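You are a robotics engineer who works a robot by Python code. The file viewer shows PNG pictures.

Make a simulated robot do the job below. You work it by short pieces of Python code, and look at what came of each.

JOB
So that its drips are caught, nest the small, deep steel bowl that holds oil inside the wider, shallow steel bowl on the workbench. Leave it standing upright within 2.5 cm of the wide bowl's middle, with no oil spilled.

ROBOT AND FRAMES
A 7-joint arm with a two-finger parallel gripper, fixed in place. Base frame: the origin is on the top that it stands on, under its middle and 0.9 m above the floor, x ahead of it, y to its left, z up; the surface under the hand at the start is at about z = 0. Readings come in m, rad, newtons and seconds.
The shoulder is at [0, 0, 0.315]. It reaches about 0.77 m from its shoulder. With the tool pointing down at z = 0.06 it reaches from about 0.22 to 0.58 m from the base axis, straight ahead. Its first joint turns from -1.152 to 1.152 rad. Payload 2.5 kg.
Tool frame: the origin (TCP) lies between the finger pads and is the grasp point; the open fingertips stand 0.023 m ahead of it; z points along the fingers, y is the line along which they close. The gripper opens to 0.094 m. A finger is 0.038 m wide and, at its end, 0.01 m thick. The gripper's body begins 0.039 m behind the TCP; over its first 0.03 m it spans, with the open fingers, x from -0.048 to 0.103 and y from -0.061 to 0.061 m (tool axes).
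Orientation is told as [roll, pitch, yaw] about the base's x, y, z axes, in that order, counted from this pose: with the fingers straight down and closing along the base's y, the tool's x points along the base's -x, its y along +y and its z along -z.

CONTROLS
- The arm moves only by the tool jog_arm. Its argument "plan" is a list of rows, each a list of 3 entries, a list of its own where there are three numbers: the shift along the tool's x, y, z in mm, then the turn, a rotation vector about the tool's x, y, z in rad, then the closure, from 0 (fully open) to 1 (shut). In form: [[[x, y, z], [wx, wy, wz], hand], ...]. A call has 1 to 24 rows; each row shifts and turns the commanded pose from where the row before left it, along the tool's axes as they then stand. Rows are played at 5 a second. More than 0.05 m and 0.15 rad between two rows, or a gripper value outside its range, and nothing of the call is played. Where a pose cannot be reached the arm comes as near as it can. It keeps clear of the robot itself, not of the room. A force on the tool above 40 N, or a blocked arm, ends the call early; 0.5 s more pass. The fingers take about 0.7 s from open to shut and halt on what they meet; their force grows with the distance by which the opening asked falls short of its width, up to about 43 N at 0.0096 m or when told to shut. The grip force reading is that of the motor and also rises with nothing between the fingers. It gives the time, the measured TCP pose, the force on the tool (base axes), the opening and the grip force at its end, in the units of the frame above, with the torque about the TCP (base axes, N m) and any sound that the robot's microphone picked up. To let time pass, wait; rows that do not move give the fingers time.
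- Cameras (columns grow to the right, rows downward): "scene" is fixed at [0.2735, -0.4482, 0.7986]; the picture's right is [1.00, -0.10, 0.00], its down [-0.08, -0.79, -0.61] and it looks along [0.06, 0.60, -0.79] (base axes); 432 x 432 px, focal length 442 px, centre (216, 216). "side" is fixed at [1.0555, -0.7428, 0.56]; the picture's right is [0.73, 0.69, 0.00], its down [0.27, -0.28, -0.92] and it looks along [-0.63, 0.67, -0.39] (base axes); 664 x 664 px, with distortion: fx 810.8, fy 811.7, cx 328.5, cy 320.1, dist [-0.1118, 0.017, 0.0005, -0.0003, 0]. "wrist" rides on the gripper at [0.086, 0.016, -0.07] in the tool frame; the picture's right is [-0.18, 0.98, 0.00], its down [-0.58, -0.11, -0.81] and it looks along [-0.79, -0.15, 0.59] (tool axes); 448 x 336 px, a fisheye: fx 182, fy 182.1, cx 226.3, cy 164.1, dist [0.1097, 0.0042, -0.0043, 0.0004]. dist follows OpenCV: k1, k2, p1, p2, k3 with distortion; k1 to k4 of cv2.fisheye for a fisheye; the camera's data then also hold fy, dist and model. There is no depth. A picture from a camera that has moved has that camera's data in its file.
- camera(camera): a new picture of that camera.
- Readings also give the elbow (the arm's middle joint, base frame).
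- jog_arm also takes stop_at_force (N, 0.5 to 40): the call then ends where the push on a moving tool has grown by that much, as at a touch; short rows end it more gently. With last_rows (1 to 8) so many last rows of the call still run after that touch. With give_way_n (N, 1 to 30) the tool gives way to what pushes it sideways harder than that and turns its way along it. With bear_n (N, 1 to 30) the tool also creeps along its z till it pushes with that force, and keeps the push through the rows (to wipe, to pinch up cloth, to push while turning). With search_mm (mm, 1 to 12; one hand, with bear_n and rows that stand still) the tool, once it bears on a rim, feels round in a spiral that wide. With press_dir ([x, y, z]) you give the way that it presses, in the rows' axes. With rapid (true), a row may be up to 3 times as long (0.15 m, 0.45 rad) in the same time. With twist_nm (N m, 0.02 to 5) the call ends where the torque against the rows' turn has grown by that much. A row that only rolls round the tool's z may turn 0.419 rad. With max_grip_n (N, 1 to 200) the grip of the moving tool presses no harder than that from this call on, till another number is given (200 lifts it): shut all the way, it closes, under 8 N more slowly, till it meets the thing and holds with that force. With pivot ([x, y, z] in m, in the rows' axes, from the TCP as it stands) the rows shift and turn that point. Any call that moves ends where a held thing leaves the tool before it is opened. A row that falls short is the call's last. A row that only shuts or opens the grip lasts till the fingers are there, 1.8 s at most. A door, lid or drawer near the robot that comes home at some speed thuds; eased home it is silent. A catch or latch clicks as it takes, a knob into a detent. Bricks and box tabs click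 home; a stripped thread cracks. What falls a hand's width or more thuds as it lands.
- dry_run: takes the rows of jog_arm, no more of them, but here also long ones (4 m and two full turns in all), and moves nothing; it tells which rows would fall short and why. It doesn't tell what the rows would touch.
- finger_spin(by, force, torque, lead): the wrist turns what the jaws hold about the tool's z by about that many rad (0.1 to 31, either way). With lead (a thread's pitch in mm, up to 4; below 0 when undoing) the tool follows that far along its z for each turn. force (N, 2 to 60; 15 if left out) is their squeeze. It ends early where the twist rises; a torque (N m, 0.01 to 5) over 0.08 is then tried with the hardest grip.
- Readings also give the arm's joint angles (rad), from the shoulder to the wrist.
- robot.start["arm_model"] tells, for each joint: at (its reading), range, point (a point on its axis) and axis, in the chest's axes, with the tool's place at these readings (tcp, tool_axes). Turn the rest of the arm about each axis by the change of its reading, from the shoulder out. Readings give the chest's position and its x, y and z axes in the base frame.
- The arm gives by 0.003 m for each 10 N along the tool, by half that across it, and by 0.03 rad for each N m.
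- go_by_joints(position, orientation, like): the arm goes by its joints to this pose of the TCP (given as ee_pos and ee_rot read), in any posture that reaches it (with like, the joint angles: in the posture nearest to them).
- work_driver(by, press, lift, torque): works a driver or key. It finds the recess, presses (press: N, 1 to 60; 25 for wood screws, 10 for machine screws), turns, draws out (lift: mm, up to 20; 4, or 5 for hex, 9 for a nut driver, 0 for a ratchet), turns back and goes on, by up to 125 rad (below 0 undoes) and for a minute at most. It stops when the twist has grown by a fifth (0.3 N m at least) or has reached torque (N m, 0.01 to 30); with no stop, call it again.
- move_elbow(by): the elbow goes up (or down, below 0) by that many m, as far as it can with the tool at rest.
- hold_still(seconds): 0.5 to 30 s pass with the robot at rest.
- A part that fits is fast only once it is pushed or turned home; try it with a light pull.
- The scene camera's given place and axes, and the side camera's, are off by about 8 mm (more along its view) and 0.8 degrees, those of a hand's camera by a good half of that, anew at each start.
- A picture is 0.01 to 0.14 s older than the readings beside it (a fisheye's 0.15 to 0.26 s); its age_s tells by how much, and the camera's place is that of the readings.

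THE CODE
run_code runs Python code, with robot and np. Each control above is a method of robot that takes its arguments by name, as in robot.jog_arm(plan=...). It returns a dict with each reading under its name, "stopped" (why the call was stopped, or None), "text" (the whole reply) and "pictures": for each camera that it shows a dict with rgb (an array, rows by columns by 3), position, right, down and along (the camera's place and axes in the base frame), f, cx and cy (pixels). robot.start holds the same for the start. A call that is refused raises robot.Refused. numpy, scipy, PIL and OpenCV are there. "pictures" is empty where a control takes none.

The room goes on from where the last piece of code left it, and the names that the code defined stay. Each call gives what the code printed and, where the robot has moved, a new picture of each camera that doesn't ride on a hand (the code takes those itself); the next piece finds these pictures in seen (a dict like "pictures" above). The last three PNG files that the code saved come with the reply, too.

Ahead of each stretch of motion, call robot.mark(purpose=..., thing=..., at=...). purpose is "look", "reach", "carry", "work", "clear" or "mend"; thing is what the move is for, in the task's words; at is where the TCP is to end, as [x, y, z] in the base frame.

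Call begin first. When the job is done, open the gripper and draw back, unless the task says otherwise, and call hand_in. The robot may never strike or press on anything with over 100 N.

Request:
begin()

```text
The code runs in /workdir/runs/start0.
time_s: 0.0
ee_pos: [0.3595, 0.1124, 0.2793]
ee_rot: [0.001, 0.001, 0.0]
ft_force: [-0.7, -0.3, 0.1]
torque: [0.04, 0.03, -0.01]
width: 0.0937
grip_force: 0.1
joint angles: [-0.265, 0.293, 0.044, 1.869, -0.016, 0.981, 0.316]
elbow: [0.1079, 0.03, 0.5909]
chest position: [0.0005, -0.0001, 0.3151]
chest axes: [[1.0, 0.0, 0.0], [0.0, 1.0, 0.0], [0.0, 0.0, 1.0]]
at 0 s; pictures: scene, side
```

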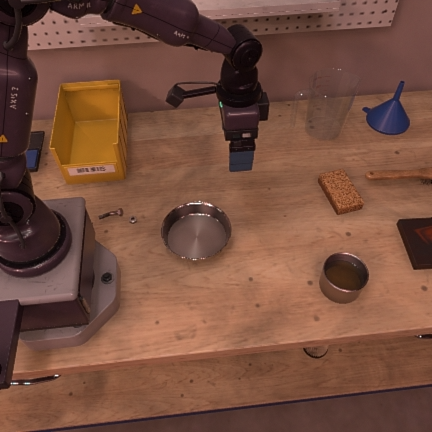

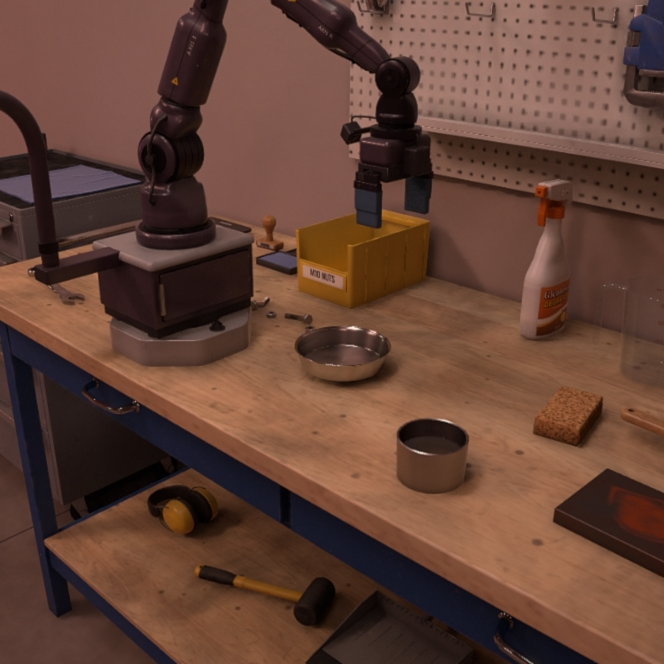

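```python
import cv2
from PIL import Image
print(robot.start.keys())
print(robot.start['arm_model'])
P=robot.start['pictures']
for k,p in P.items():
    print(k,{a:b for a,b in p.items() if a!='rgb'})
def crop(p,box,s,name):
    im=Image.fromarray(p['rgb']).crop(box); im=im.resize((im.width*s,im.height*s),Image.BICUBIC); im.save(name)
crop(P['scene'],(145,185,385,320),5,'a.png')
crop(P['side'],(275,305,495,505),5,'b.png')
w=robot.camera(camera='wrist')
p=w['pictures']['wrist'];print({a:b for a,b in p.items() if a!='rgb'})
crop(p,(0,0,448,336),2,'c.png')
```

```text
dict_keys(['stopped', 'text', 'time_s', 'ee_pos', 'ee_rot', 'ft_force', 'torque', 'width', 'grip_force', 'joint angles', 'elbow', 'chest position', 'chest axes', 'pictures', 'arm_model'])
{'at': [-0.26512, 0.29287, 0.04451, 1.86872, -0.01536, 0.98053, 0.31643], 'range': [[-1.11701, 1.11701], [-1.46608, 2.05949], [-2.56563, 2.56563], [0.03491, 2.56563], [-2.86234, 2.86234], [-2.00713, 2.00713], [-3.00197, 3.00197]], 'point': [[0.0, 0.0, -0.115], [0.0, 0.0, 0.0], [0.0251, 0.0068, 0.0862], [0.1085, 0.0307, 0.2794], [0.1989, 0.0599, 0.2487], [0.36, 0.1126, 0.1351], [0.36, 0.1126, 0.0711]], 'axis': [[0.0, 0.0, -1.0], [-0.2621, 0.965, 0.0], [0.2785, 0.0757, 0.9574], [-0.3029, 0.9529, 0.0128], [0.7895, 0.2584, -0.5566], [-0.3111, 0.9504, 0.0], [-0.0001, 0.0, -1.0]], 'slides': [False, False, False, False, False, False, False], 'tcp': [0.36, 0.1126, -0.0359], 'tool_axes': [[-1.0, 0.0001, 0.0001], [0.0001, 1.0, 0.0], [-0.0001, 0.0, -1.0]]}
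scene {'position': array([ 0.2735, -0.4482,  0.7986]), 'right': array([ 0.9953, -0.0967,  0.    ]), 'down': array([-0.0769, -0.7912, -0.6067]), 'along': array([ 0.0587,  0.6039, -0.7949]), 'f': 442.2, 'cx': 216.0, 'cy': 216.0, 'age_s': 0.019}
wrist {'position': array([0.2744, 0.1294, 0.3487]), 'right': array([ 0.1841,  0.9829, -0.0017]), 'down': array([ 0.5821, -0.1076,  0.8061]), 'along': array([ 0.7921, -0.1494, -0.5919]), 'f': 182.0, 'cx': 226.3, 'cy': 164.1, 'fy': 182.1, 'dist': array([ 0.1097,  0.0042, -0.0043,  0.0004]), 'model': 'fisheye', 'age_s': 0.203}
side {'position': array([ 1.0555, -0.7428,  0.56  ]), 'right': array([0.7276, 0.686 , 0.    ]), 'down': array([ 0.2675, -0.2837, -0.9209]), 'along': array([-0.6317,  0.67  , -0.3899]), 'f': 810.8, 'cx': 328.5, 'cy': 320.1, 'fy': 811.7, 'dist': array([-0.1118,  0.017 ,  0.0005, -0.0003,  0.    ]), 'model': 'radial', 'age_s': 0.017}
{'position': array([0.2744, 0.1294, 0.3487]), 'right': array([ 0.1841,  0.9829, -0.0017]), 'down': array([ 0.5821, -0.1076,  0.8061]), 'along': array([ 0.7921, -0.1494, -0.5919]), 'f': 182.0, 'cx': 226.3, 'cy': 164.1, 'fy': 182.1, 'dist': array([ 0.1097,  0.0042, -0.0043,  0.0004]), 'model': 'fisheye', 'age_s': 0.203}
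at 0 s; pictures: a.png, b.png, c.png
```

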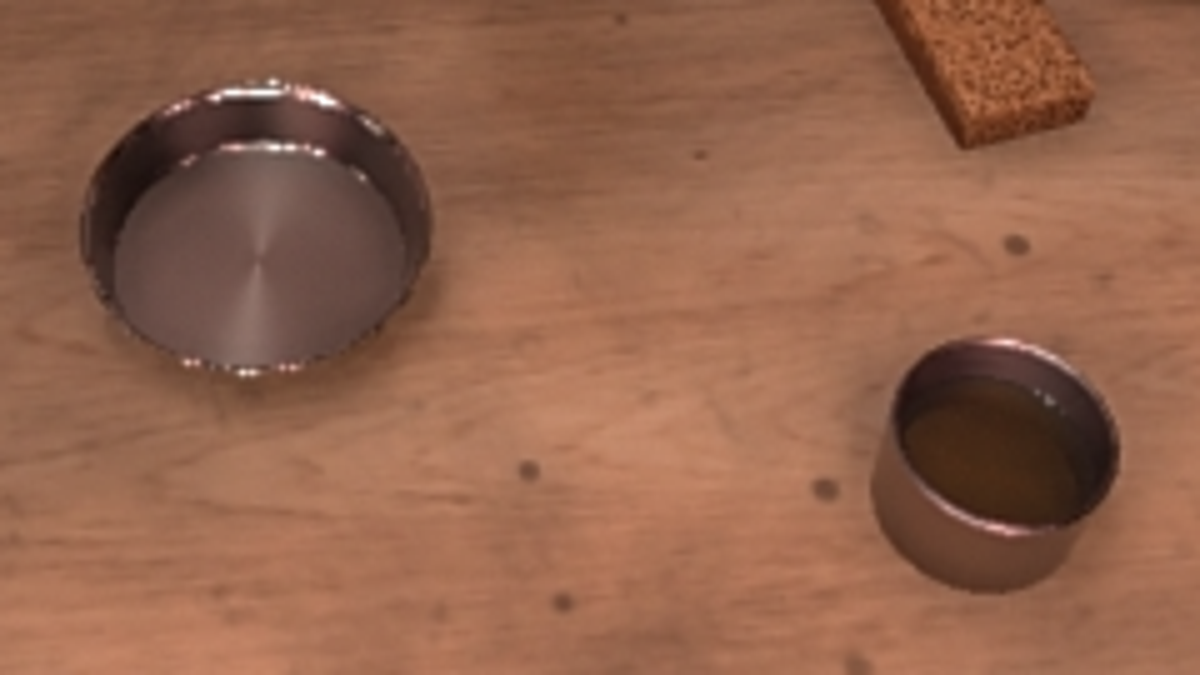

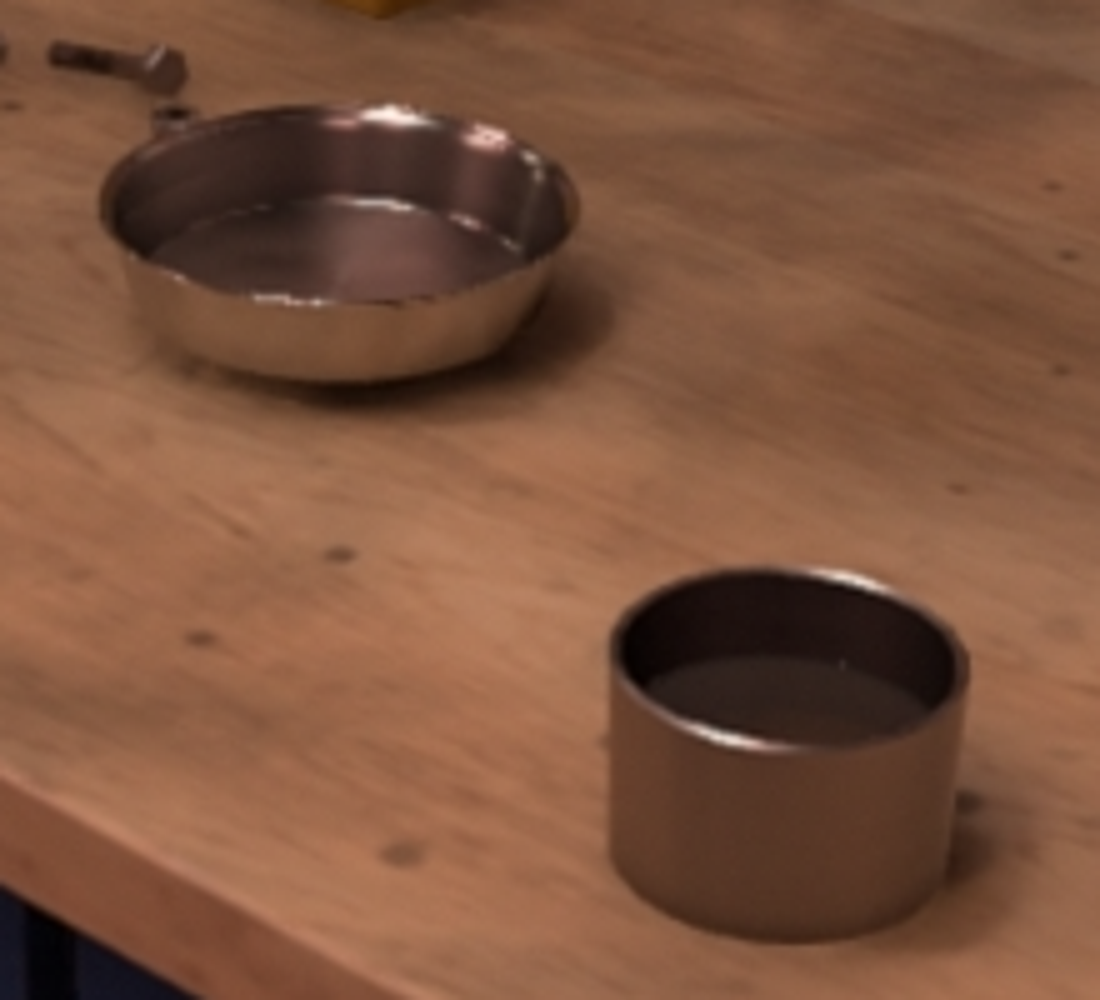

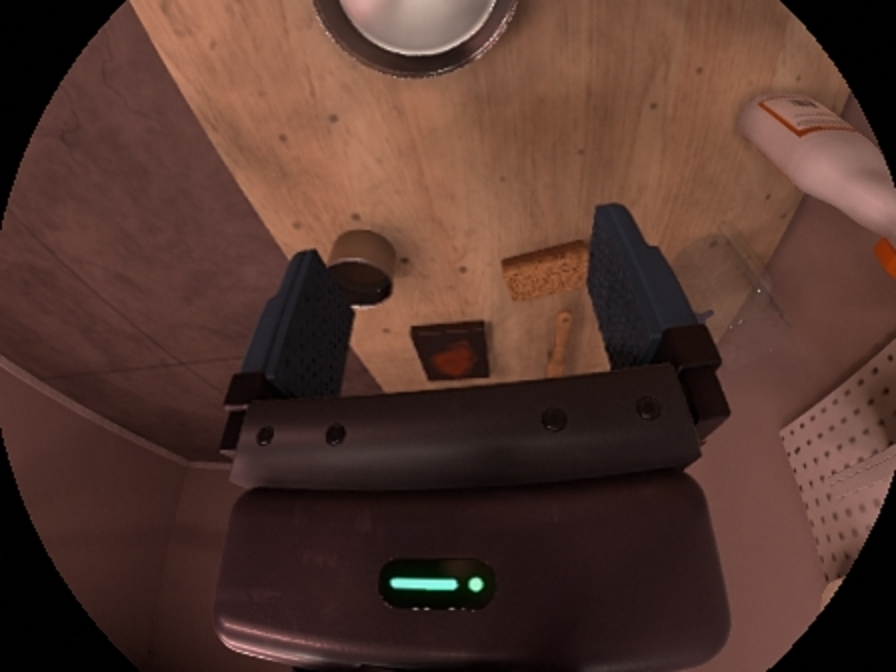

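```python
from scipy.optimize import least_squares
from scipy.spatial.transform import Rotation as Rot
def proj(p,X):
    X=np.atleast_2d(X)-p['position']
    c=np.stack([X@p['right'],X@p['down'],X@p['along']],1)
    m=p.get('model')
    if m=='fisheye':
        r=np.hypot(c[:,0],c[:,1]);th=np.arctan2(r,c[:,2]);k=p['dist']
        td=th*(1+k[0]*th**2+k[1]*th**4+k[2]*th**6+k[3]*th**8)
        x=c[:,0]/r*td;y=c[:,1]/r*td
    else:
        x=c[:,0]/c[:,2];y=c[:,1]/c[:,2]
        if m=='radial':
            k1,k2,p1,p2,k3=p['dist'];r2=x*x+y*y;g=1+k1*r2+k2*r2**2+k3*r2**3
            x,y=x*g+2*p1*x*y+p2*(r2+2*x*x),y*g+p1*(r2+2*y*y)+2*p2*x*y
    return np.stack([p['f']*x+p['cx'],p.get('fy',p['f'])*y+p['cy']],1)
def ray(p,uv):
    uv=np.atleast_2d(np.array(uv,float))
    K=np.array([[p['f'],0,p['cx']],[0,p.get('fy',p['f']),p['cy']],[0,0,1]])
    m=p.get('model')
    if m=='fisheye': n=cv2.fisheye.undistortPoints(uv[:,None],K,np.array(p['dist']))[:,0]
    elif m=='radial': n=cv2.undistortPoints(uv[:,None],K,np.array(p['dist']))[:,0]
    else: n=(uv-[p['cx'],p['cy']])/p['f']
    d=n[:,:1]*p['right']+n[:,1:]*p['down']+p['along']
    return d/np.linalg.norm(d,axis=1,keepdims=True)
def onz(p,uv,z):
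    d=ray(p,uv);t=(z-p['position'][2])/d[:,2]
    return p['position']+d*t[:,None]
def tri(*pu):
    A=0;b=0
    for p,uv in pu:
        d=ray(p,uv)[0];M=np.eye(3)-np.outer(d,d);A=A+M;b=b+M@p['position']
    X=np.linalg.solve(A,b)
    return X,[np.round(proj(p,X)[0]-uv,1) for p,uv in pu]
def circ(X):
    A=np.c_[2*X[:,:2],np.ones(len(X))];s=np.linalg.lstsq(A,(X[:,:2]**2).sum(1),rcond=None)[0]
    r=np.sqrt(s[2]+s[0]**2+s[1]**2)
    return np.round([s[0],s[1],r,np.std(np.hypot(*(X[:,:2]-s[:2]).T))],4)
sc=lambda a:np.array(a)/5+[145,185]
sd=lambda a:np.array(a)/5+[275,305]
wr=lambda a:np.array(a)/2
S,D,W0=P['scene'],P['side'],p
small_sc=sc([(890,415),(905,372),(940,346),(985,338),(1040,350),(1090,385),(1119,445),(1108,492),(1075,525),(1025,537),(970,524),(920,487)])
small_sd=sd([(610,655),(640,605),(700,576),(780,565),(860,576),(930,608),(969,665),(940,718),(870,748),(800,756),(720,744),(645,706)])
wide_sc=sc([(80,232),(100,165),(165,108),(255,84),(340,100),(405,150),(434,220),(415,290),(350,350),(250,376),(170,358),(105,305)])
wide_sd=sd([(99,205),(135,155),(220,116),(340,103),(460,119),(545,157),(580,205),(545,260),(460,294),(340,308),(220,295),(135,258)])
for n,a,b in (('small',small_sc,small_sd),('wide',wide_sc,wide_sd)):
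    for z in (0.02,0.03,0.04,0.05,0.06,0.07,0.08):
        print(n,z,circ(onz(S,a,z)),circ(onz(D,b,z)))
print('small bottom',circ(onz(S,sc([(871,490),(885,535),(930,575),(990,593),(1040,582),(1068,555)]),0)),circ(onz(D,sd([(611,850),(640,893),(700,927),(790,942),(870,927),(925,895),(946,860)]),0)))
for a,b in (((528,470),(340,553)),((563,602),(201,638)),((825,489),(603,742)),((858,665),(401,853)),((700,154),(959,488))):
    print(tri((S,sc(a)),(D,sd(b))),onz(S,sc(a),0),onz(D,sd(b),0),proj(W0,onz(S,sc(a),0))*2)
crop(S,(150,70,290,190),7,'a.png');crop(D,(325,100,455,240),7,'b.png');crop(W0,(100,0,380,200),4,'c.png')
tcp=np.array(robot.start['ee_pos'])
for dy in (-.047,.047,-.057,.057):
  for dx in (-.019,.019):
    X=tcp+[dx,dy,-.023];print(dx,dy,(proj(S,X)-[150,70])*7,(proj(D,X)-[325,100])*7,(proj(W0,X)-[100,0])*4)
```

```text
small 0.02 [ 5.783e-01 -2.300e-02  4.570e-02  4.000e-04] [ 5.396e-01 -3.000e-04  4.610e-02  7.000e-04]
small 0.03 [ 5.744e-01 -2.850e-02  4.510e-02  4.000e-04] [ 0.5492 -0.0141  0.0453  0.0007]
small 0.04 [ 5.705e-01 -3.400e-02  4.450e-02  4.000e-04] [ 0.5587 -0.0278  0.0444  0.0007]
small 0.05 [ 5.666e-01 -3.940e-02  4.390e-02  4.000e-04] [ 0.5683 -0.0416  0.0436  0.0007]
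small 0.06 [ 5.627e-01 -4.490e-02  4.330e-02  4.000e-04] [ 0.5778 -0.0553  0.0427  0.0007]
small 0.07 [ 5.587e-01 -5.040e-02  4.280e-02  4.000e-04] [ 0.5874 -0.0691  0.0419  0.0007]
small 0.08 [ 5.548e-01 -5.580e-02  4.220e-02  4.000e-04] [ 0.5969 -0.0828  0.041   0.0007]
wide 0.02 [0.2851 0.1108 0.0767 0.0005] [0.2671 0.1266 0.0768 0.0009]
wide 0.03 [0.285  0.1036 0.0757 0.0005] [0.2817 0.1105 0.0754 0.0009]
wide 0.04 [0.2848 0.0964 0.0747 0.0005] [0.2963 0.0944 0.074  0.0008]
wide 0.05 [0.2847 0.0893 0.0737 0.0005] [0.3109 0.0783 0.0725 0.0008]
wide 0.06 [0.2845 0.0821 0.0727 0.0005] [0.3255 0.0622 0.0711 0.0008]
wide 0.07 [0.2844 0.0749 0.0717 0.0005] [0.3401 0.0461 0.0697 0.0008]
wide 0.08 [0.2842 0.0677 0.0708 0.0005] [0.3547 0.03   0.0683 0.0008]
small bottom [ 5.659e-01 -4.070e-02  4.170e-02  2.000e-04] [ 5.709e-01 -4.670e-02  4.100e-02  5.000e-04]
(array([ 0.38842969, -0.00611964, -0.00628869]), [array([ 0.1, -0.2]), array([-0.2,  0.2])]) [[ 0.38732865 -0.00998765  0.        ]] [[ 0.39578486 -0.01374245  0.        ]] [[332.75908123 120.42053696]]
(array([ 0.39344446, -0.06702728, -0.00522393]), [array([ 0. , -0.1]), array([-0.1,  0.1])]) [[ 0.3925523  -0.06973045  0.        ]] [[ 0.39954483 -0.072976    0.        ]] [[282.24266116 140.54133332]]
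(array([ 0.50624458, -0.03077124, -0.00418619]), [array([-0.4,  1.1]), array([ 1.6, -1.1])]) [[ 0.50649763 -0.0303902   0.        ]] [[ 0.51049697 -0.03955657  0.        ]] [[356.22016965 219.00361382]]
(array([ 0.50234134, -0.1065554 , -0.00391471]), [array([-0.2,  0.6]), array([ 0.9, -0.5])]) [[ 0.50192182 -0.10700962  0.        ]] [[ 0.50620326 -0.11257728  0.        ]] [[298.21682135 227.97305804]]
(array([ 0.49091892,  0.15047523, -0.00942126]), [array([-0.1,  0.1]), array([ 0.2, -0.2])]) [[4.88609934e-01 1.43915762e-01 1.11022302e-16]] [[0.50032357 0.13508789 0.        ]] [[503.27916577 180.68472033]]
-0.019 -0.047 [[532.70015063 679.30238379]] [[198.69219607 822.14119333]] [[205.47015843 483.74001143]]
0.019 -0.047 [[689.12847696 668.22271079]] [[346.50340147 859.33693588]] [[293.15009839 622.32078663]]
-0.019 0.047 [[492.6097424  416.48892519]] [[499.71887477 732.93509792]] [[783.58829698 395.0340285 ]]
0.019 0.047 [[638.10691377 406.92036424]] [[645.33876474 766.42324188]] [[764.47114034 565.43559792]]
-0.019 -0.057 [[537.32748873 709.6369896 ]] [[164.59599444 832.27503218]] [[156.2760263  494.32431671]]
0.019 -0.057 [[695.0161294 698.3757932]] [[312.59309062 869.90629875]] [[250.14476908 628.09328889]]
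-0.019 0.057 [[488.67632756 390.703347  ]] [[529.79432744 724.04855372]] [[847.2980916  389.21803508]]
0.019 0.057 [[633.09984224 381.27709775]] [[675.14114298 757.17971444]] [[816.01344229 559.92444033]]
at 0 s; pictures: a.png, b.png, c.png
```

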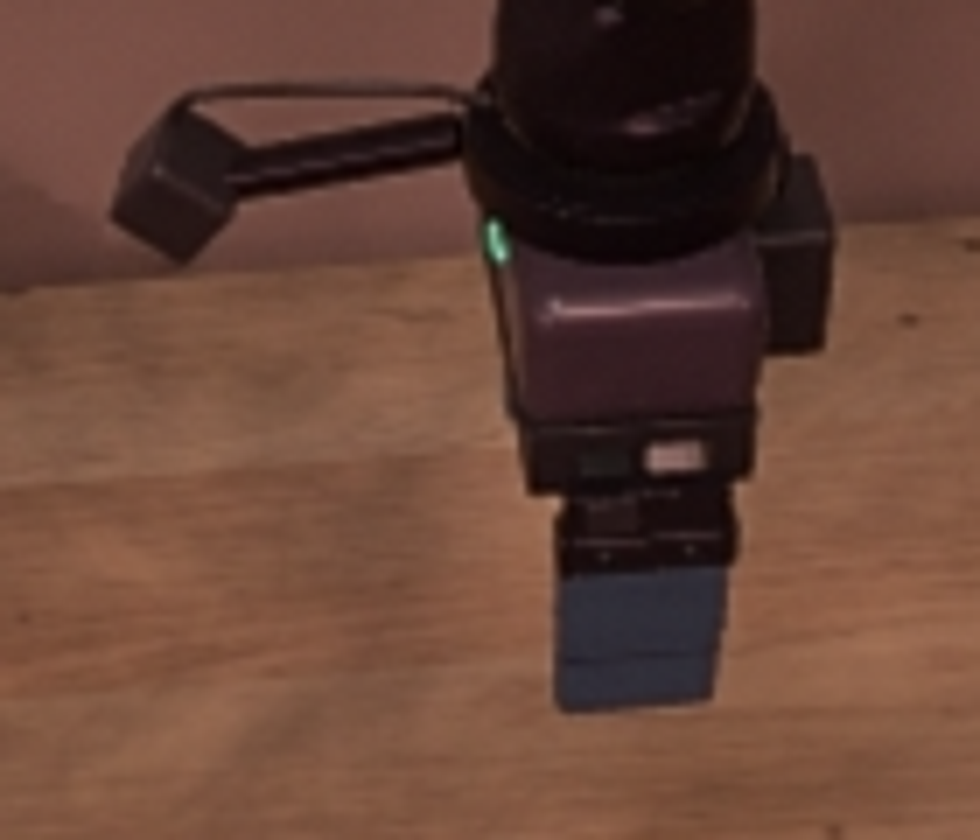

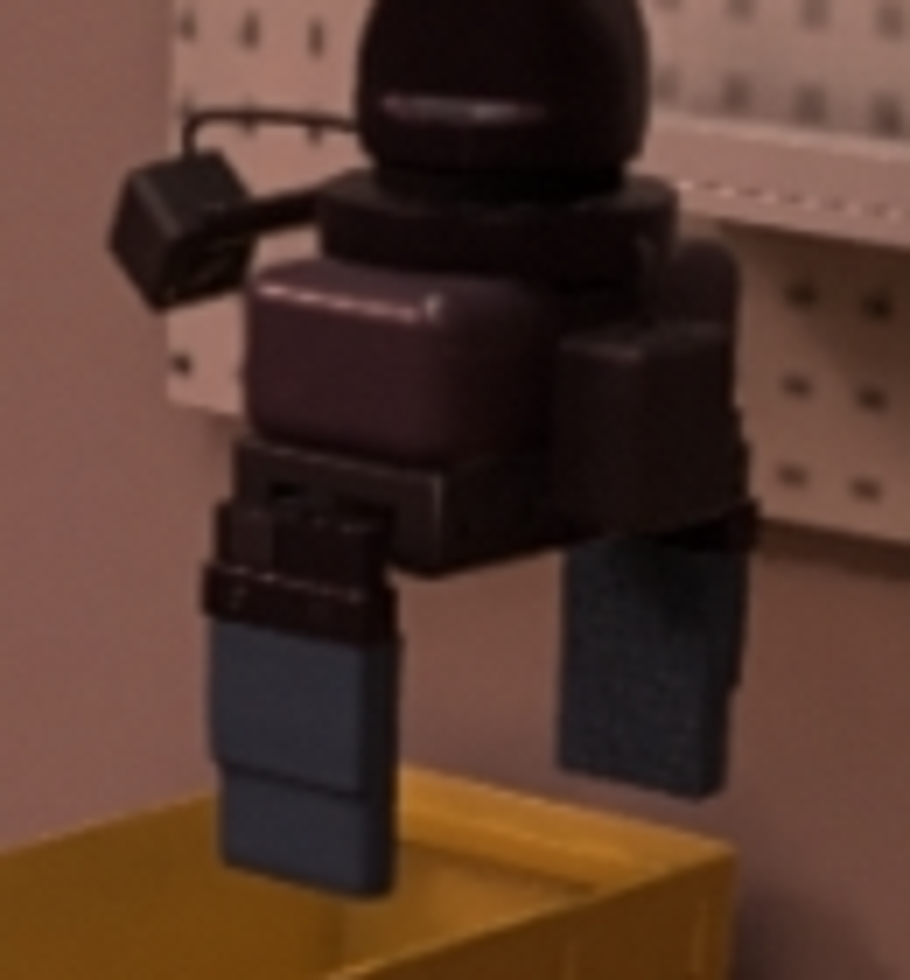

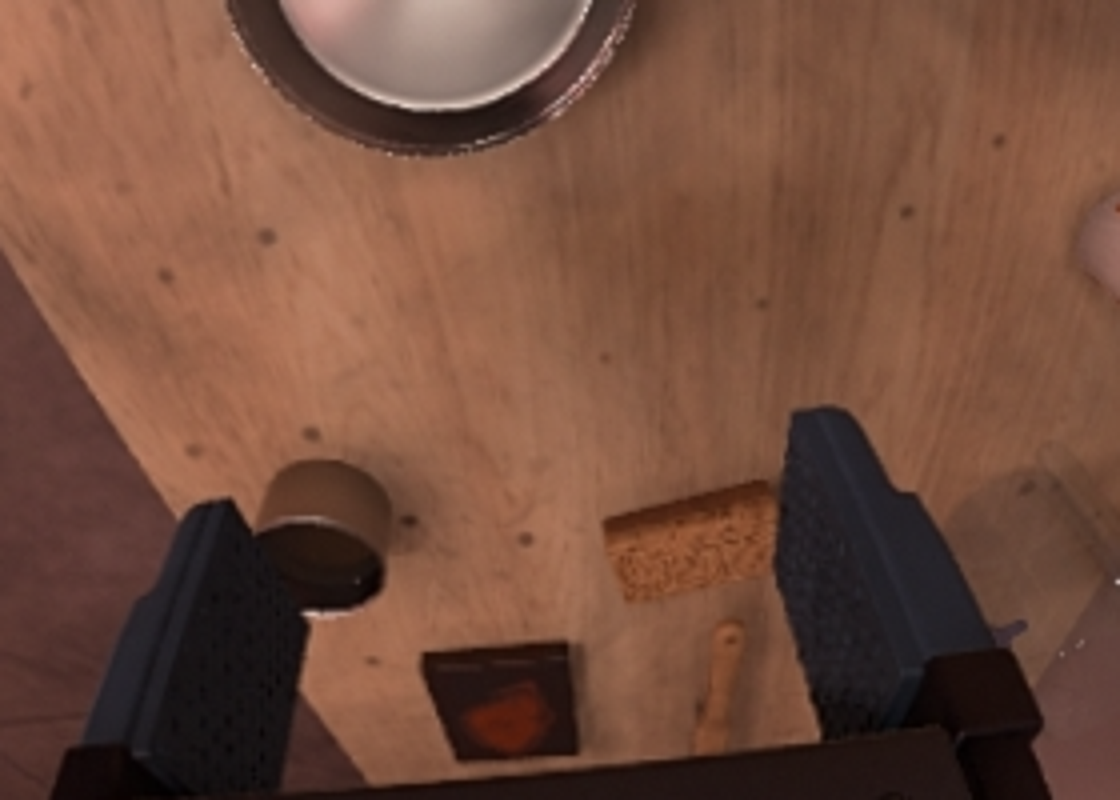

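```python
def avg(cam,n=6):
    ps=[robot.camera(camera=cam)['pictures'][cam] for _ in range(n)]
    q=dict(ps[-1]);q['rgb']=np.mean([a['rgb'] for a in ps],0).round().astype(np.uint8);return q
S0,D0,W0=avg('scene'),avg('side'),avg('wrist')
def blobs(p,sig=1.5,thr=0.035):
    g=np.log(p['rgb'].astype(float).mean(2)+5)
    d=cv2.GaussianBlur(g,(0,0),sig*3)-cv2.GaussianBlur(g,(0,0),sig*0.7)
    return d
def refine(p,uv,r=3,sig=1.5):
    d=blobs(p,sig);u,v=int(uv[0]),int(uv[1])
    w=d[v-r:v+r+1,u-r:u+r+1];j,i=np.unravel_index(w.argmax(),w.shape);u+=i-r;v+=j-r
    w=d[v-3:v+4,u-3:u+4];m=w.max();w=np.clip(w-0.45*m,0,None);yy,xx=np.mgrid[-3:4,-3:4]
    return np.array([u+(w*xx).sum()/w.sum()+.5,v+(w*yy).sum()/w.sum()+.5]),m
wk=[(266,236),(166,275),(312,434),(193,450),(605,357),(408,521),(526,539),(762,303),(907,212),(999,141),(373,660),(123,187)]
knots=[]
for a in wk:
    uv,m=refine(W0,np.array(a)/4+[100,0],1,1.2)
    X=onz(W0,uv,0)[0]
    print(np.round(X,3),np.round(uv,1),round(m,3),np.round(proj(S0,X)[0]),np.round(proj(D0,X)[0]))
    knots.append((uv,X))
def draw(p,box,s,name,pts=(),curves=()):
    im=np.array(Image.fromarray(p['rgb']).crop(box).resize(((box[2]-box[0])*s,(box[3]-box[1])*s),Image.BICUBIC))
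    for i,q in enumerate(pts):
        c=tuple(int(v) for v in (np.array(q)-box[:2])*s);cv2.circle(im,c,3,(0,255,0),1);cv2.putText(im,str(i),(c[0]+5,c[1]-5),0,0.5,(0,255,255),1)
    for cv in curves:
        for q in cv: cv2.circle(im,tuple(int(round(v)) for v in (q-box[:2])*s),1,(0,255,0),-1)
    Image.fromarray(im).save(name)
draw(S0,(0,70,432,380),3,'a.png',[proj(S0,k[1])[0] for k in knots])
draw(D0,(64,160,664,620),2,'b.png',[proj(D0,k[1])[0] for k in knots])
```

```text
[ 0.386 -0.008  0.   ] [166.8  59.3] 0.237 [250. 278.] [340. 412.]
[ 0.39  -0.068  0.   ] [141.5  69.1] 0.209 [256. 305.] [313. 429.]
[ 0.504 -0.03   0.   ] [177.9 108.5] 0.264 [309. 283.] [396. 448.]
[ 0.498 -0.106  0.   ] [148.6 112.7] 0.189 [314. 318.] [353. 471.]
[0.487 0.144 0.   ] [251.4  89.7] 0.116 [284. 216.] [462. 397.]
[0.583 0.008 0.   ] [202.5 130.3] 0.392 [342. 264.] [464. 460.]
[0.614 0.079 0.   ] [231.5 134.9] 0.276 [347. 235.] [515. 446.]
[0.465 0.227 0.   ] [290.7  76.1] 0.135 [269. 189.] [482. 374.]
[0.421 0.299 0.   ] [326.8  53.1] 0.211 [246. 168.] [483. 351.]
[0.386 0.341 0.   ] [349.8  35.4] 0.21 [230. 157.] [480. 337.]
[ 0.728 -0.067  0.   ] [193.2 165.3] 0.199 [422. 289.] [533. 535.]
[ 0.342 -0.067  0.   ] [130.9  46.9] 0.086 [232. 306.] [288. 416.]
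at 0 s; pictures: a.png, b.png
```

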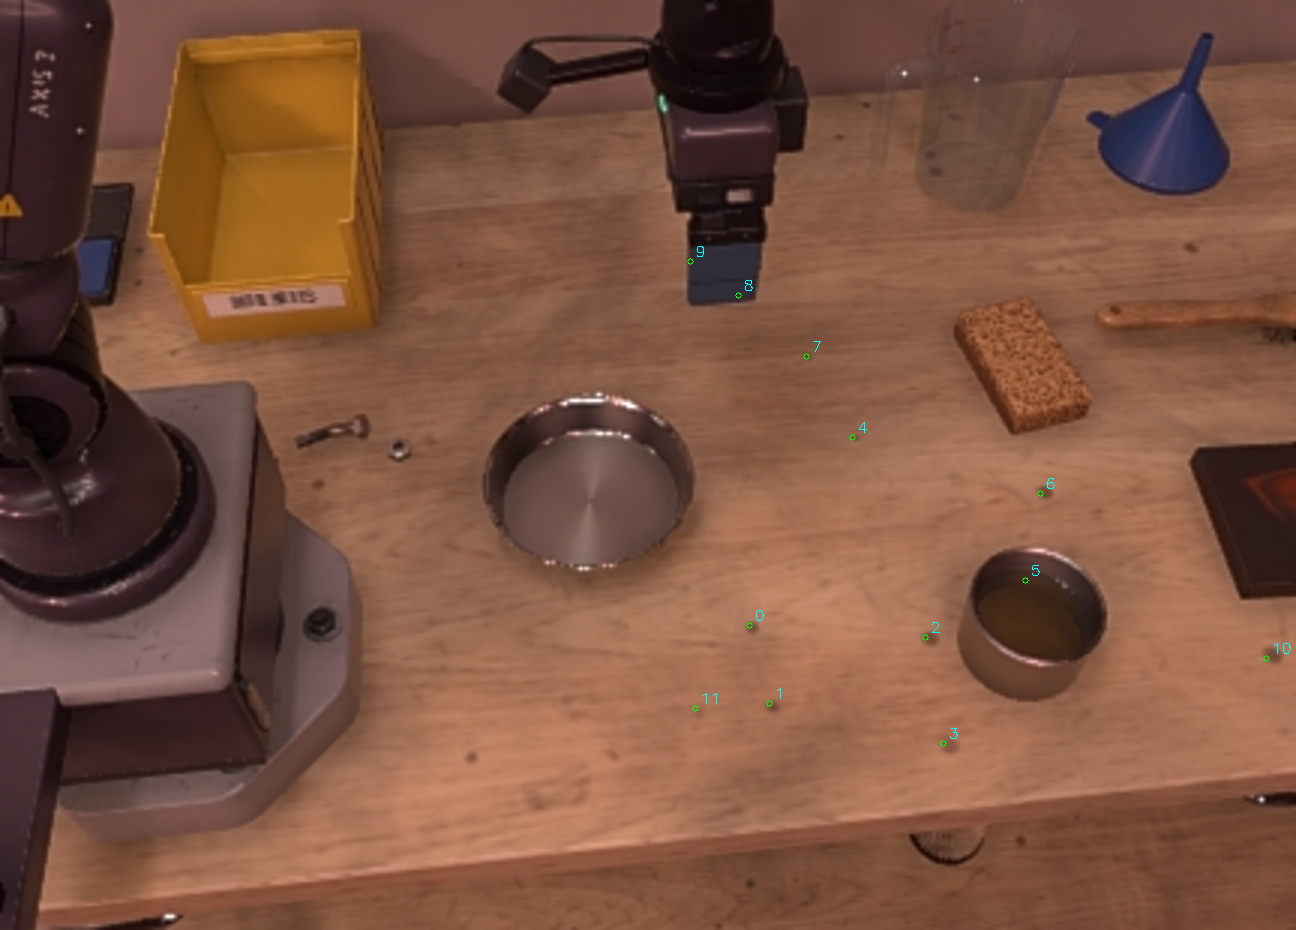

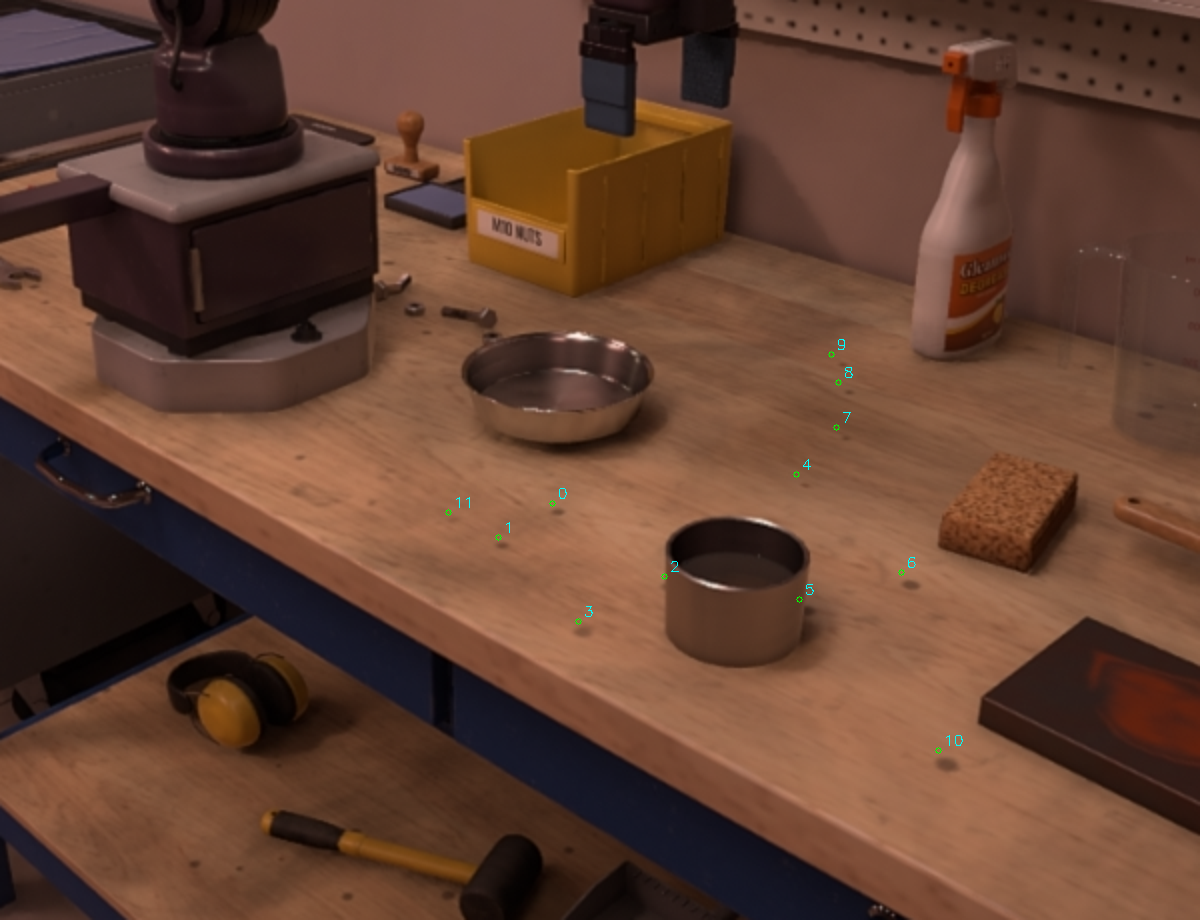

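```python
R0=np.diag([-1.,1,-1])
def toolR(rpy): return Rot.from_euler('xyz',rpy).as_matrix()@R0
def adj(p,x):
    q=dict(p);C=np.stack([p['right'],p['down'],p['along']],1)
    U,_,Vt=np.linalg.svd(C);C=U@Vt
    q['position']=p['position']+C@x[:3];C=C@Rot.from_rotvec(x[3:6]).as_matrix()
    q['right'],q['down'],q['along']=C.T;return q
obs=[] # (cam idx, pic, knot, uv)
for i,(uv,X) in enumerate(knots): obs.append((2,W0,i,uv))
for i,a in {0:(752,628),1:(773,707),2:(930,639),3:(950,745),4:(855,437),6:(1045,492),7:(807,356),10:(1273,655)}.items():
    obs.append((0,S0,i,refine(S0,np.array(a)/3+[0,70],1,1.2)[0]))
for i,a in {0:(557,511),1:(502,545),3:(582,631),4:(805,485),6:(910,584),7:(846,437),8:(849,392),9:(842,364),10:(947,764)}.items():
    obs.append((1,D0,i,refine(D0,np.array(a)/2+[64,160],1,1.6)[0]))
fobs=[]
def fing(r,tx,ty): return np.array(r['ee_pos'])+toolR(r['ee_rot'])@np.array([tx,ty,0.023])
r0=robot.start
for (tx,ty),a in {(.019,-.056):(556,714),(-.019,-.056):(714,703)}.items(): fobs.append((0,S0,fing(r0,tx,ty),np.array(a)/7+[150,70],0.7))
for (tx,ty),a in {(.019,-.056):(220,864),(-.019,-.056):(368,899),(-.019,-.047):(394,891),(.019,.047):(558,768),(-.019,.047):(700,801)}.items(): fobs.append((1,D0,fing(r0,tx,ty),np.array(a)/7+[325,100],0.8))
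for (tx,ty),a in {(.019,-.047):(228,495),(-.019,-.047):(310,620),(.019,.047):(793,408),(-.019,.047):(775,572)}.items(): fobs.append((2,W0,fing(r0,tx,ty),np.array(a)/4+[100,0],2.5))
rims=[(0,S0,0,small_sc),(1,D0,0,small_sd),(0,S0,1,wide_sc),(1,D0,1,wide_sd),
      (2,W0,1,np.array([(228,10),(255,65),(305,118),(370,150),(430,158),(500,147),(570,110),(615,60),(636,10)])/4+[100,0]),
      (0,S0,2,sc([(871,490),(885,535),(930,575),(990,593),(1040,582),(1068,555)])),(1,D0,2,sd([(611,850),(640,893),(700,927),(790,942),(870,927),(925,895),(946,860)]))]
def BA():
    nk=len(knots)
    def res(x):
        cams=x[:18].reshape(3,6);K=x[18:18+2*nk].reshape(-1,2);b=x[18+2*nk:]
        zt=b[9]
        r=[cams[0]/np.array([.004,.004,.007,.008,.008,.008]),cams[1]/np.array([.004,.004,.007,.008,.008,.008]),cams[2]/np.array([.0025,.0025,.004,.005,.005,.005]),[zt/0.001]]
        for c,p,i,uv in obs: r.append((proj(adj(p,cams[c]),[*K[i],zt])[0]-uv)/0.5)
        for c,p,X,uv,s in fobs: r.append((proj(adj(p,cams[c]),X)[0]-uv)/s)
        cs=[b[0:4],b[4:8],[b[0],b[1],zt+0.001,b[8]]]
        for c,p,j,uv in rims:
            X=onz(adj(p,cams[c]),uv,cs[j][2]);r.append((np.hypot(X[:,0]-cs[j][0],X[:,1]-cs[j][1])-cs[j][3])/0.0012)
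        return np.concatenate(r)
    x0=np.r_[np.zeros(18),np.array([k[1][:2] for k in knots]).ravel(),.565,-.04,.055,.043,.285,.1,.035,.075,.041,0]
    s=least_squares(res,x0,x_scale=0.01,loss='soft_l1')
    sdv=np.sqrt(np.diag(np.linalg.inv(s.jac.T@s.jac)))
    print('cost',s.cost,len(s.fun));print(np.round(s.x[:18].reshape(3,6),4));print(np.round(s.x[-10:],4));print(np.round(sdv[-10:],4))
    return s
np.set_printoptions(suppress=True,linewidth=150)
s=BA();print(np.round(s.fun,1))
cams=s.x[:18].reshape(3,6)
Sa,Da,Wa=adj(S0,cams[0]),adj(D0,cams[1]),adj(W0,cams[2])
for z in (0,.003,.006,.01):
    print('floor',z,circ(onz(Sa,sc([(114,262),(135,205),(190,162),(260,147),(330,158),(385,200),(406,255),(390,305)]),z)),circ(onz(Wa,np.array([(280,5),(310,55),(370,97),(440,110),(510,92),(565,48),(590,5)])/4+[100,0],z)),circ(onz(Da,sd([(150,255),(220,217),(300,203),(370,203),(460,220),(522,252)]),z)))
for z in (.025,.03,.035,.04):
    print('oil',z,np.hypot(*(onz(Da,sd([(650,685),(700,660),(780,653),(850,665),(925,705)]),z)[:,:2]-s.x[-10:-8]).T))
```

```text
cost 18.043873346325107 169
[[-0.0038 -0.0026 -0.002  -0.0012 -0.0017  0.0096]
 [ 0.0002 -0.0006  0.0038  0.0051 -0.0083 -0.0073]
 [-0.0031 -0.0004 -0.005   0.0012  0.0027  0.0015]]
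[ 0.5587 -0.0425  0.0549  0.0436  0.2794  0.0985  0.0413  0.075   0.0412  0.0002]
[0.0013 0.0014 0.0009 0.0003 0.0009 0.0011 0.0009 0.0004 0.0005 0.0009]
[-0.9 -0.6 -0.3 -0.1 -0.2  1.2  0.  -0.1  0.5  0.6 -1.  -0.9 -1.2 -0.2 -1.3  0.2  0.5  0.3  0.2  0.  -0.3  0.  -0.3  0.3 -0.  -0.1  0.   0.2  0.1
  0.   0.   0.2  0.2  0.4  0.1  0.1  0.4 -0.1  0.4  0.4  0.2  0.  -0.   0.2  0.4  0.   0.4 -0.   0.3 -0.3  0.  -0.   0.4  0.   0.3  0.1  0.2 -0.2
  0.2  0.2 -0.2  0.2  0.   0.1  0.2 -0.  -0.1 -0.  -0.2 -0.2  0.  -0.3 -0.2 -0.2 -0.8 -0.   0.2 -0.3 -0.  -0.5 -0.4 -0.1 -0.3 -0.   0.4  0.8  0.2
 -0.9 -0.4 -0.2 -0.1  0.3 -0.2  0.2  0.6 -0.5  0.2 -0.7 -0.  -0.   0.3  0.2 -0.1 -0.4 -0.3 -0.1 -0.3  0.5  0.8  0.1 -0.6 -0.4 -1.4 -0.6  0.9  1.2
  0.5 -0.3 -0.6 -0.1  0.8  0.7 -0.5 -0.3  0.1 -0.1  0.3 -0.4 -1.1 -0.2 -0.2  0.   0.8  0.1 -0.7 -0.5 -1.8  0.7  1.5  0.3 -1.1 -0.8 -0.7 -0.4  0.7
  1.3 -0.  -0.5 -0.1  0.4  0.3 -0.1  0.   0.8  1.2  0.5  0.2  0.2 -0.6 -0.   0.3  0.2 -0.  -0.   0.5  0.3 -1.  -0.8  0.4]
floor 0 [0.2793 0.1078 0.0636 0.0008] [0.2789 0.0973 0.0658 0.0002] [0.2627 0.1168 0.0652 0.0001]
floor 0.003 [0.2793 0.1058 0.0633 0.0008] [0.2788 0.0975 0.0653 0.0002] [0.2669 0.1122 0.0648 0.0001]
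floor 0.006 [0.2792 0.1037 0.0631 0.0008] [0.2787 0.0978 0.0647 0.0002] [0.2712 0.1076 0.0645 0.0001]
floor 0.01 [0.2792 0.1009 0.0628 0.0008] [0.2786 0.0981 0.064  0.0002] [0.2768 0.1015 0.064  0.0001]
oil 0.025 [0.04653165 0.05081235 0.05216417 0.05121381 0.04719974]
oil 0.03 [0.04110993 0.04329906 0.04368106 0.04318132 0.04174956]
oil 0.035 [0.03678034 0.03619346 0.03520216 0.03534971 0.03736765]
oil 0.04 [0.03396313 0.02978874 0.02673148 0.02788873 0.03446392]
at 0 s; pictures: none, as the robot has not moved
```

```python
small=s.x[-10:-6].copy();wide=s.x[-6:-2].copy()
def rows(pts,hand,R=R0):
    d=np.diff(np.array(pts),axis=0)@R*1000
    return [[[float(v) for v in a],[0,0,0],float(hand)] for a in d]
way=[r0['ee_pos'],[*small[:2],.105],[*small[:2],.046],[*small[:2],.12],[*wide[:2],.12],[*wide[:2],.055],[*wide[:2],.2]]
print(robot.dry_run(plan=rows(way,0))['text'])
def ring(c,z,r,n=60):
    t=np.linspace(0,2*np.pi,n,endpoint=False);return np.c_[c[0]+r*np.cos(t),c[1]+r*np.sin(t),np.full(n,z)]
def bright(p,g=0.6):
    q=dict(p);q['rgb']=(255*(p['rgb']/255.)**g).astype(np.uint8);return q
draw(bright(Da),(280,310,410,400),9,'a.png',curves=[proj(Da,ring(wide,wide[2],wide[3])),proj(Da,ring(wide,0.012,0.064))])
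draw(bright(Da),(385,405,485,505),9,'b.png',curves=[proj(Da,ring(small,small[2],small[3])),proj(Da,ring(small,0.001,0.0412))])
draw(bright(Sa),(150,190,245,275),10,'c.png',curves=[proj(Sa,ring(wide,wide[2],wide[3]))])
```

```text
every row is in reach
at 0 s; pictures: scene, side, a.png, b.png, c.png
```

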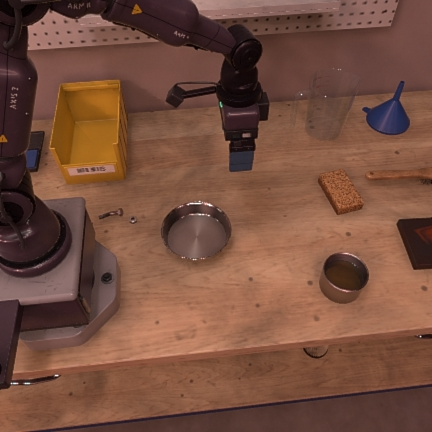

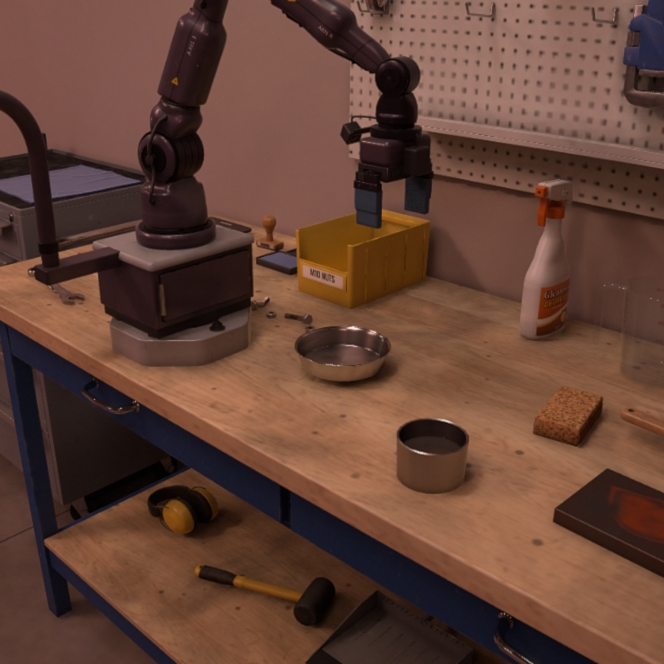

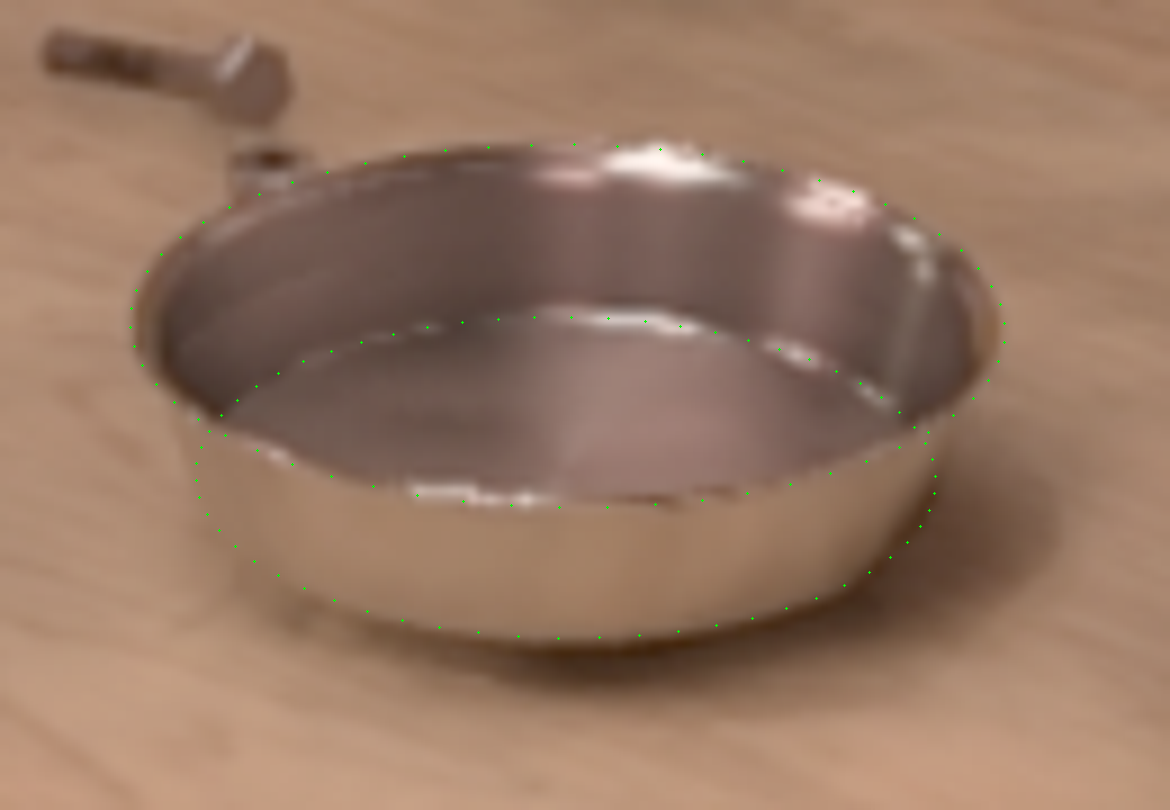

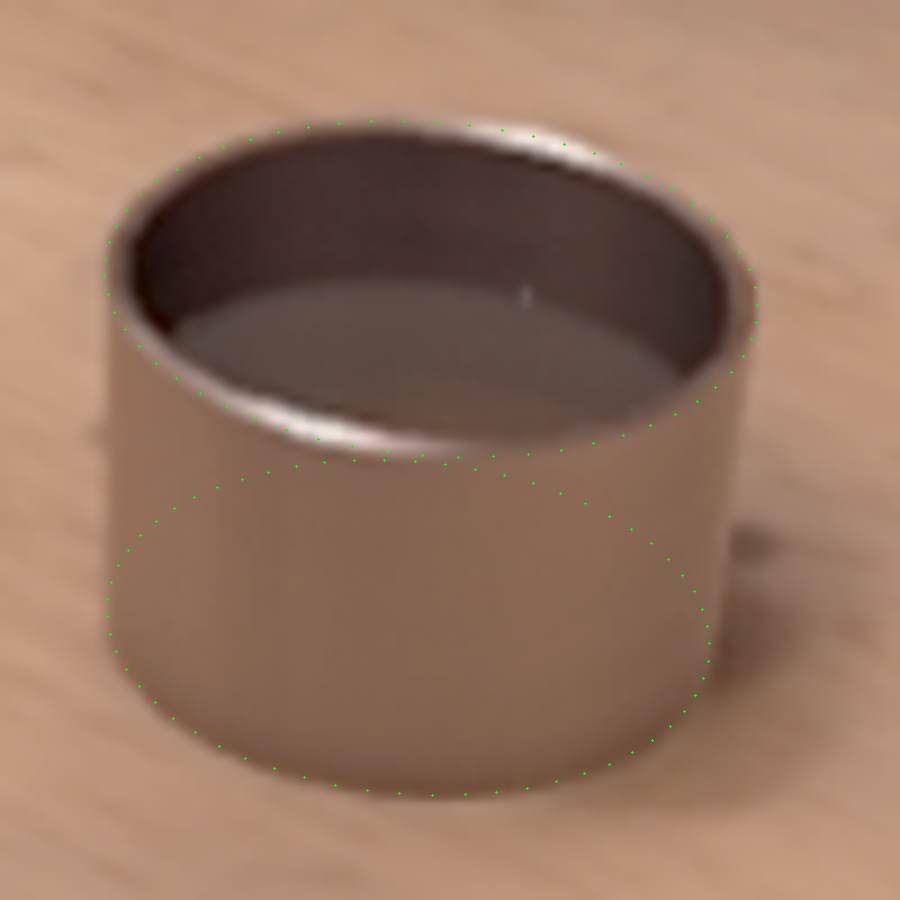

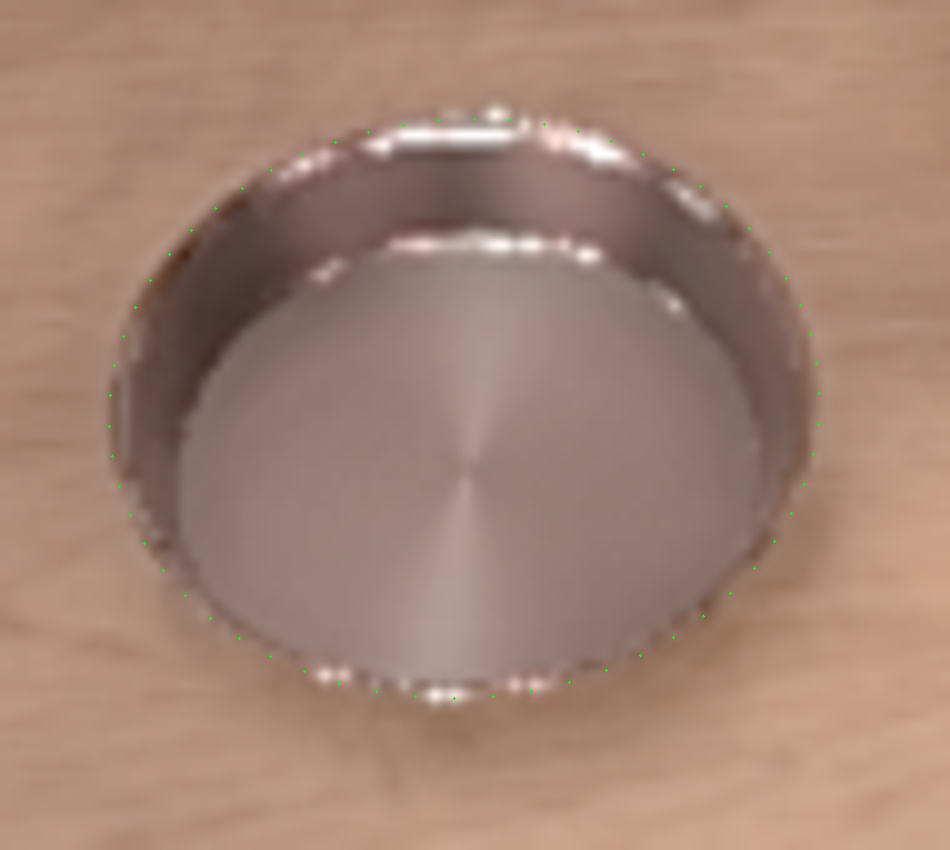

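```python
from math import comb
def bez(ctrl,n,prof=None):
    ctrl=np.array(ctrl,float);m=len(ctrl)-1;t=np.linspace(0,1,600)
    C=sum(comb(m,i)*(t**i*(1-t)**(m-i))[:,None]*ctrl[i] for i in range(m+1))
    L=np.r_[0,np.cumsum(np.linalg.norm(np.diff(C,axis=0),axis=1))]
    u=np.linspace(0,1,n+1);u=(1-np.cos(np.pi*u))/2 if prof is None else prof(u)
    return np.stack([np.interp(u*L[-1],L,C[:,k]) for k in range(3)],1)
a=np.array([0.36,0.1126,0.2791]);pre=np.array([*small[:2],0.097])
pts=bez([a,[*small[:2],0.21],pre],13)
print(np.round(np.linalg.norm(np.diff(pts,axis=0),axis=1),3))
robot.mark(purpose='reach',thing='small, deep steel bowl that holds oil',at=[float(small[0]),float(small[1]),0.046])
r1=robot.jog_arm(plan=rows(pts,0));cmd=pre.copy()
print(r1['text'])
S1,D1,W1=avg('scene'),avg('side'),avg('wrist')
W1a=adj(W1,cams[2])
draw(bright(W1a),(74,0,374,220),4,'a.png',curves=[proj(W1a,ring(small,small[2],small[3])),proj(W1a,ring(small,0.001,0.0412))])
F=[fing(r1,tx,ty) for tx in (.019,-.019) for ty in (-.056,-.047,.047,.056)]
draw(bright(D1),(375,335,495,505),7,'b.png',pts=proj(Da,F))
draw(bright(S1),(305,225,390,310),10,'c.png',pts=proj(Sa,F))
```

```text
[0.005 0.014 0.023 0.03  0.035 0.039 0.04  0.039 0.035 0.03  0.023 0.014 0.005]
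time_s: 3.1
ee_pos: [0.5587, -0.0413, 0.0968]
ee_rot: [0.001, 0.001, 0.0]
ft_force: [0.2, 0.0, -0.4]
torque: [-0.01, 0.01, -0.02]
width: 0.0937
grip_force: 0.1
joint angles: [0.072, 1.197, -0.009, 0.916, 0.01, 1.028, -0.08]
elbow: [0.2886, -0.0198, 0.3978]
joints allow a turn about the tool's z of: [3.316, -3.142]
chest position: [0.0005, -0.0001, 0.3151]
chest axes: [[1.0, 0.0, 0.0], [0.0, 1.0, 0.0], [0.0, 0.0, 1.0]]
at 3 s; pictures: scene, side, a.png, b.png, c.png
```

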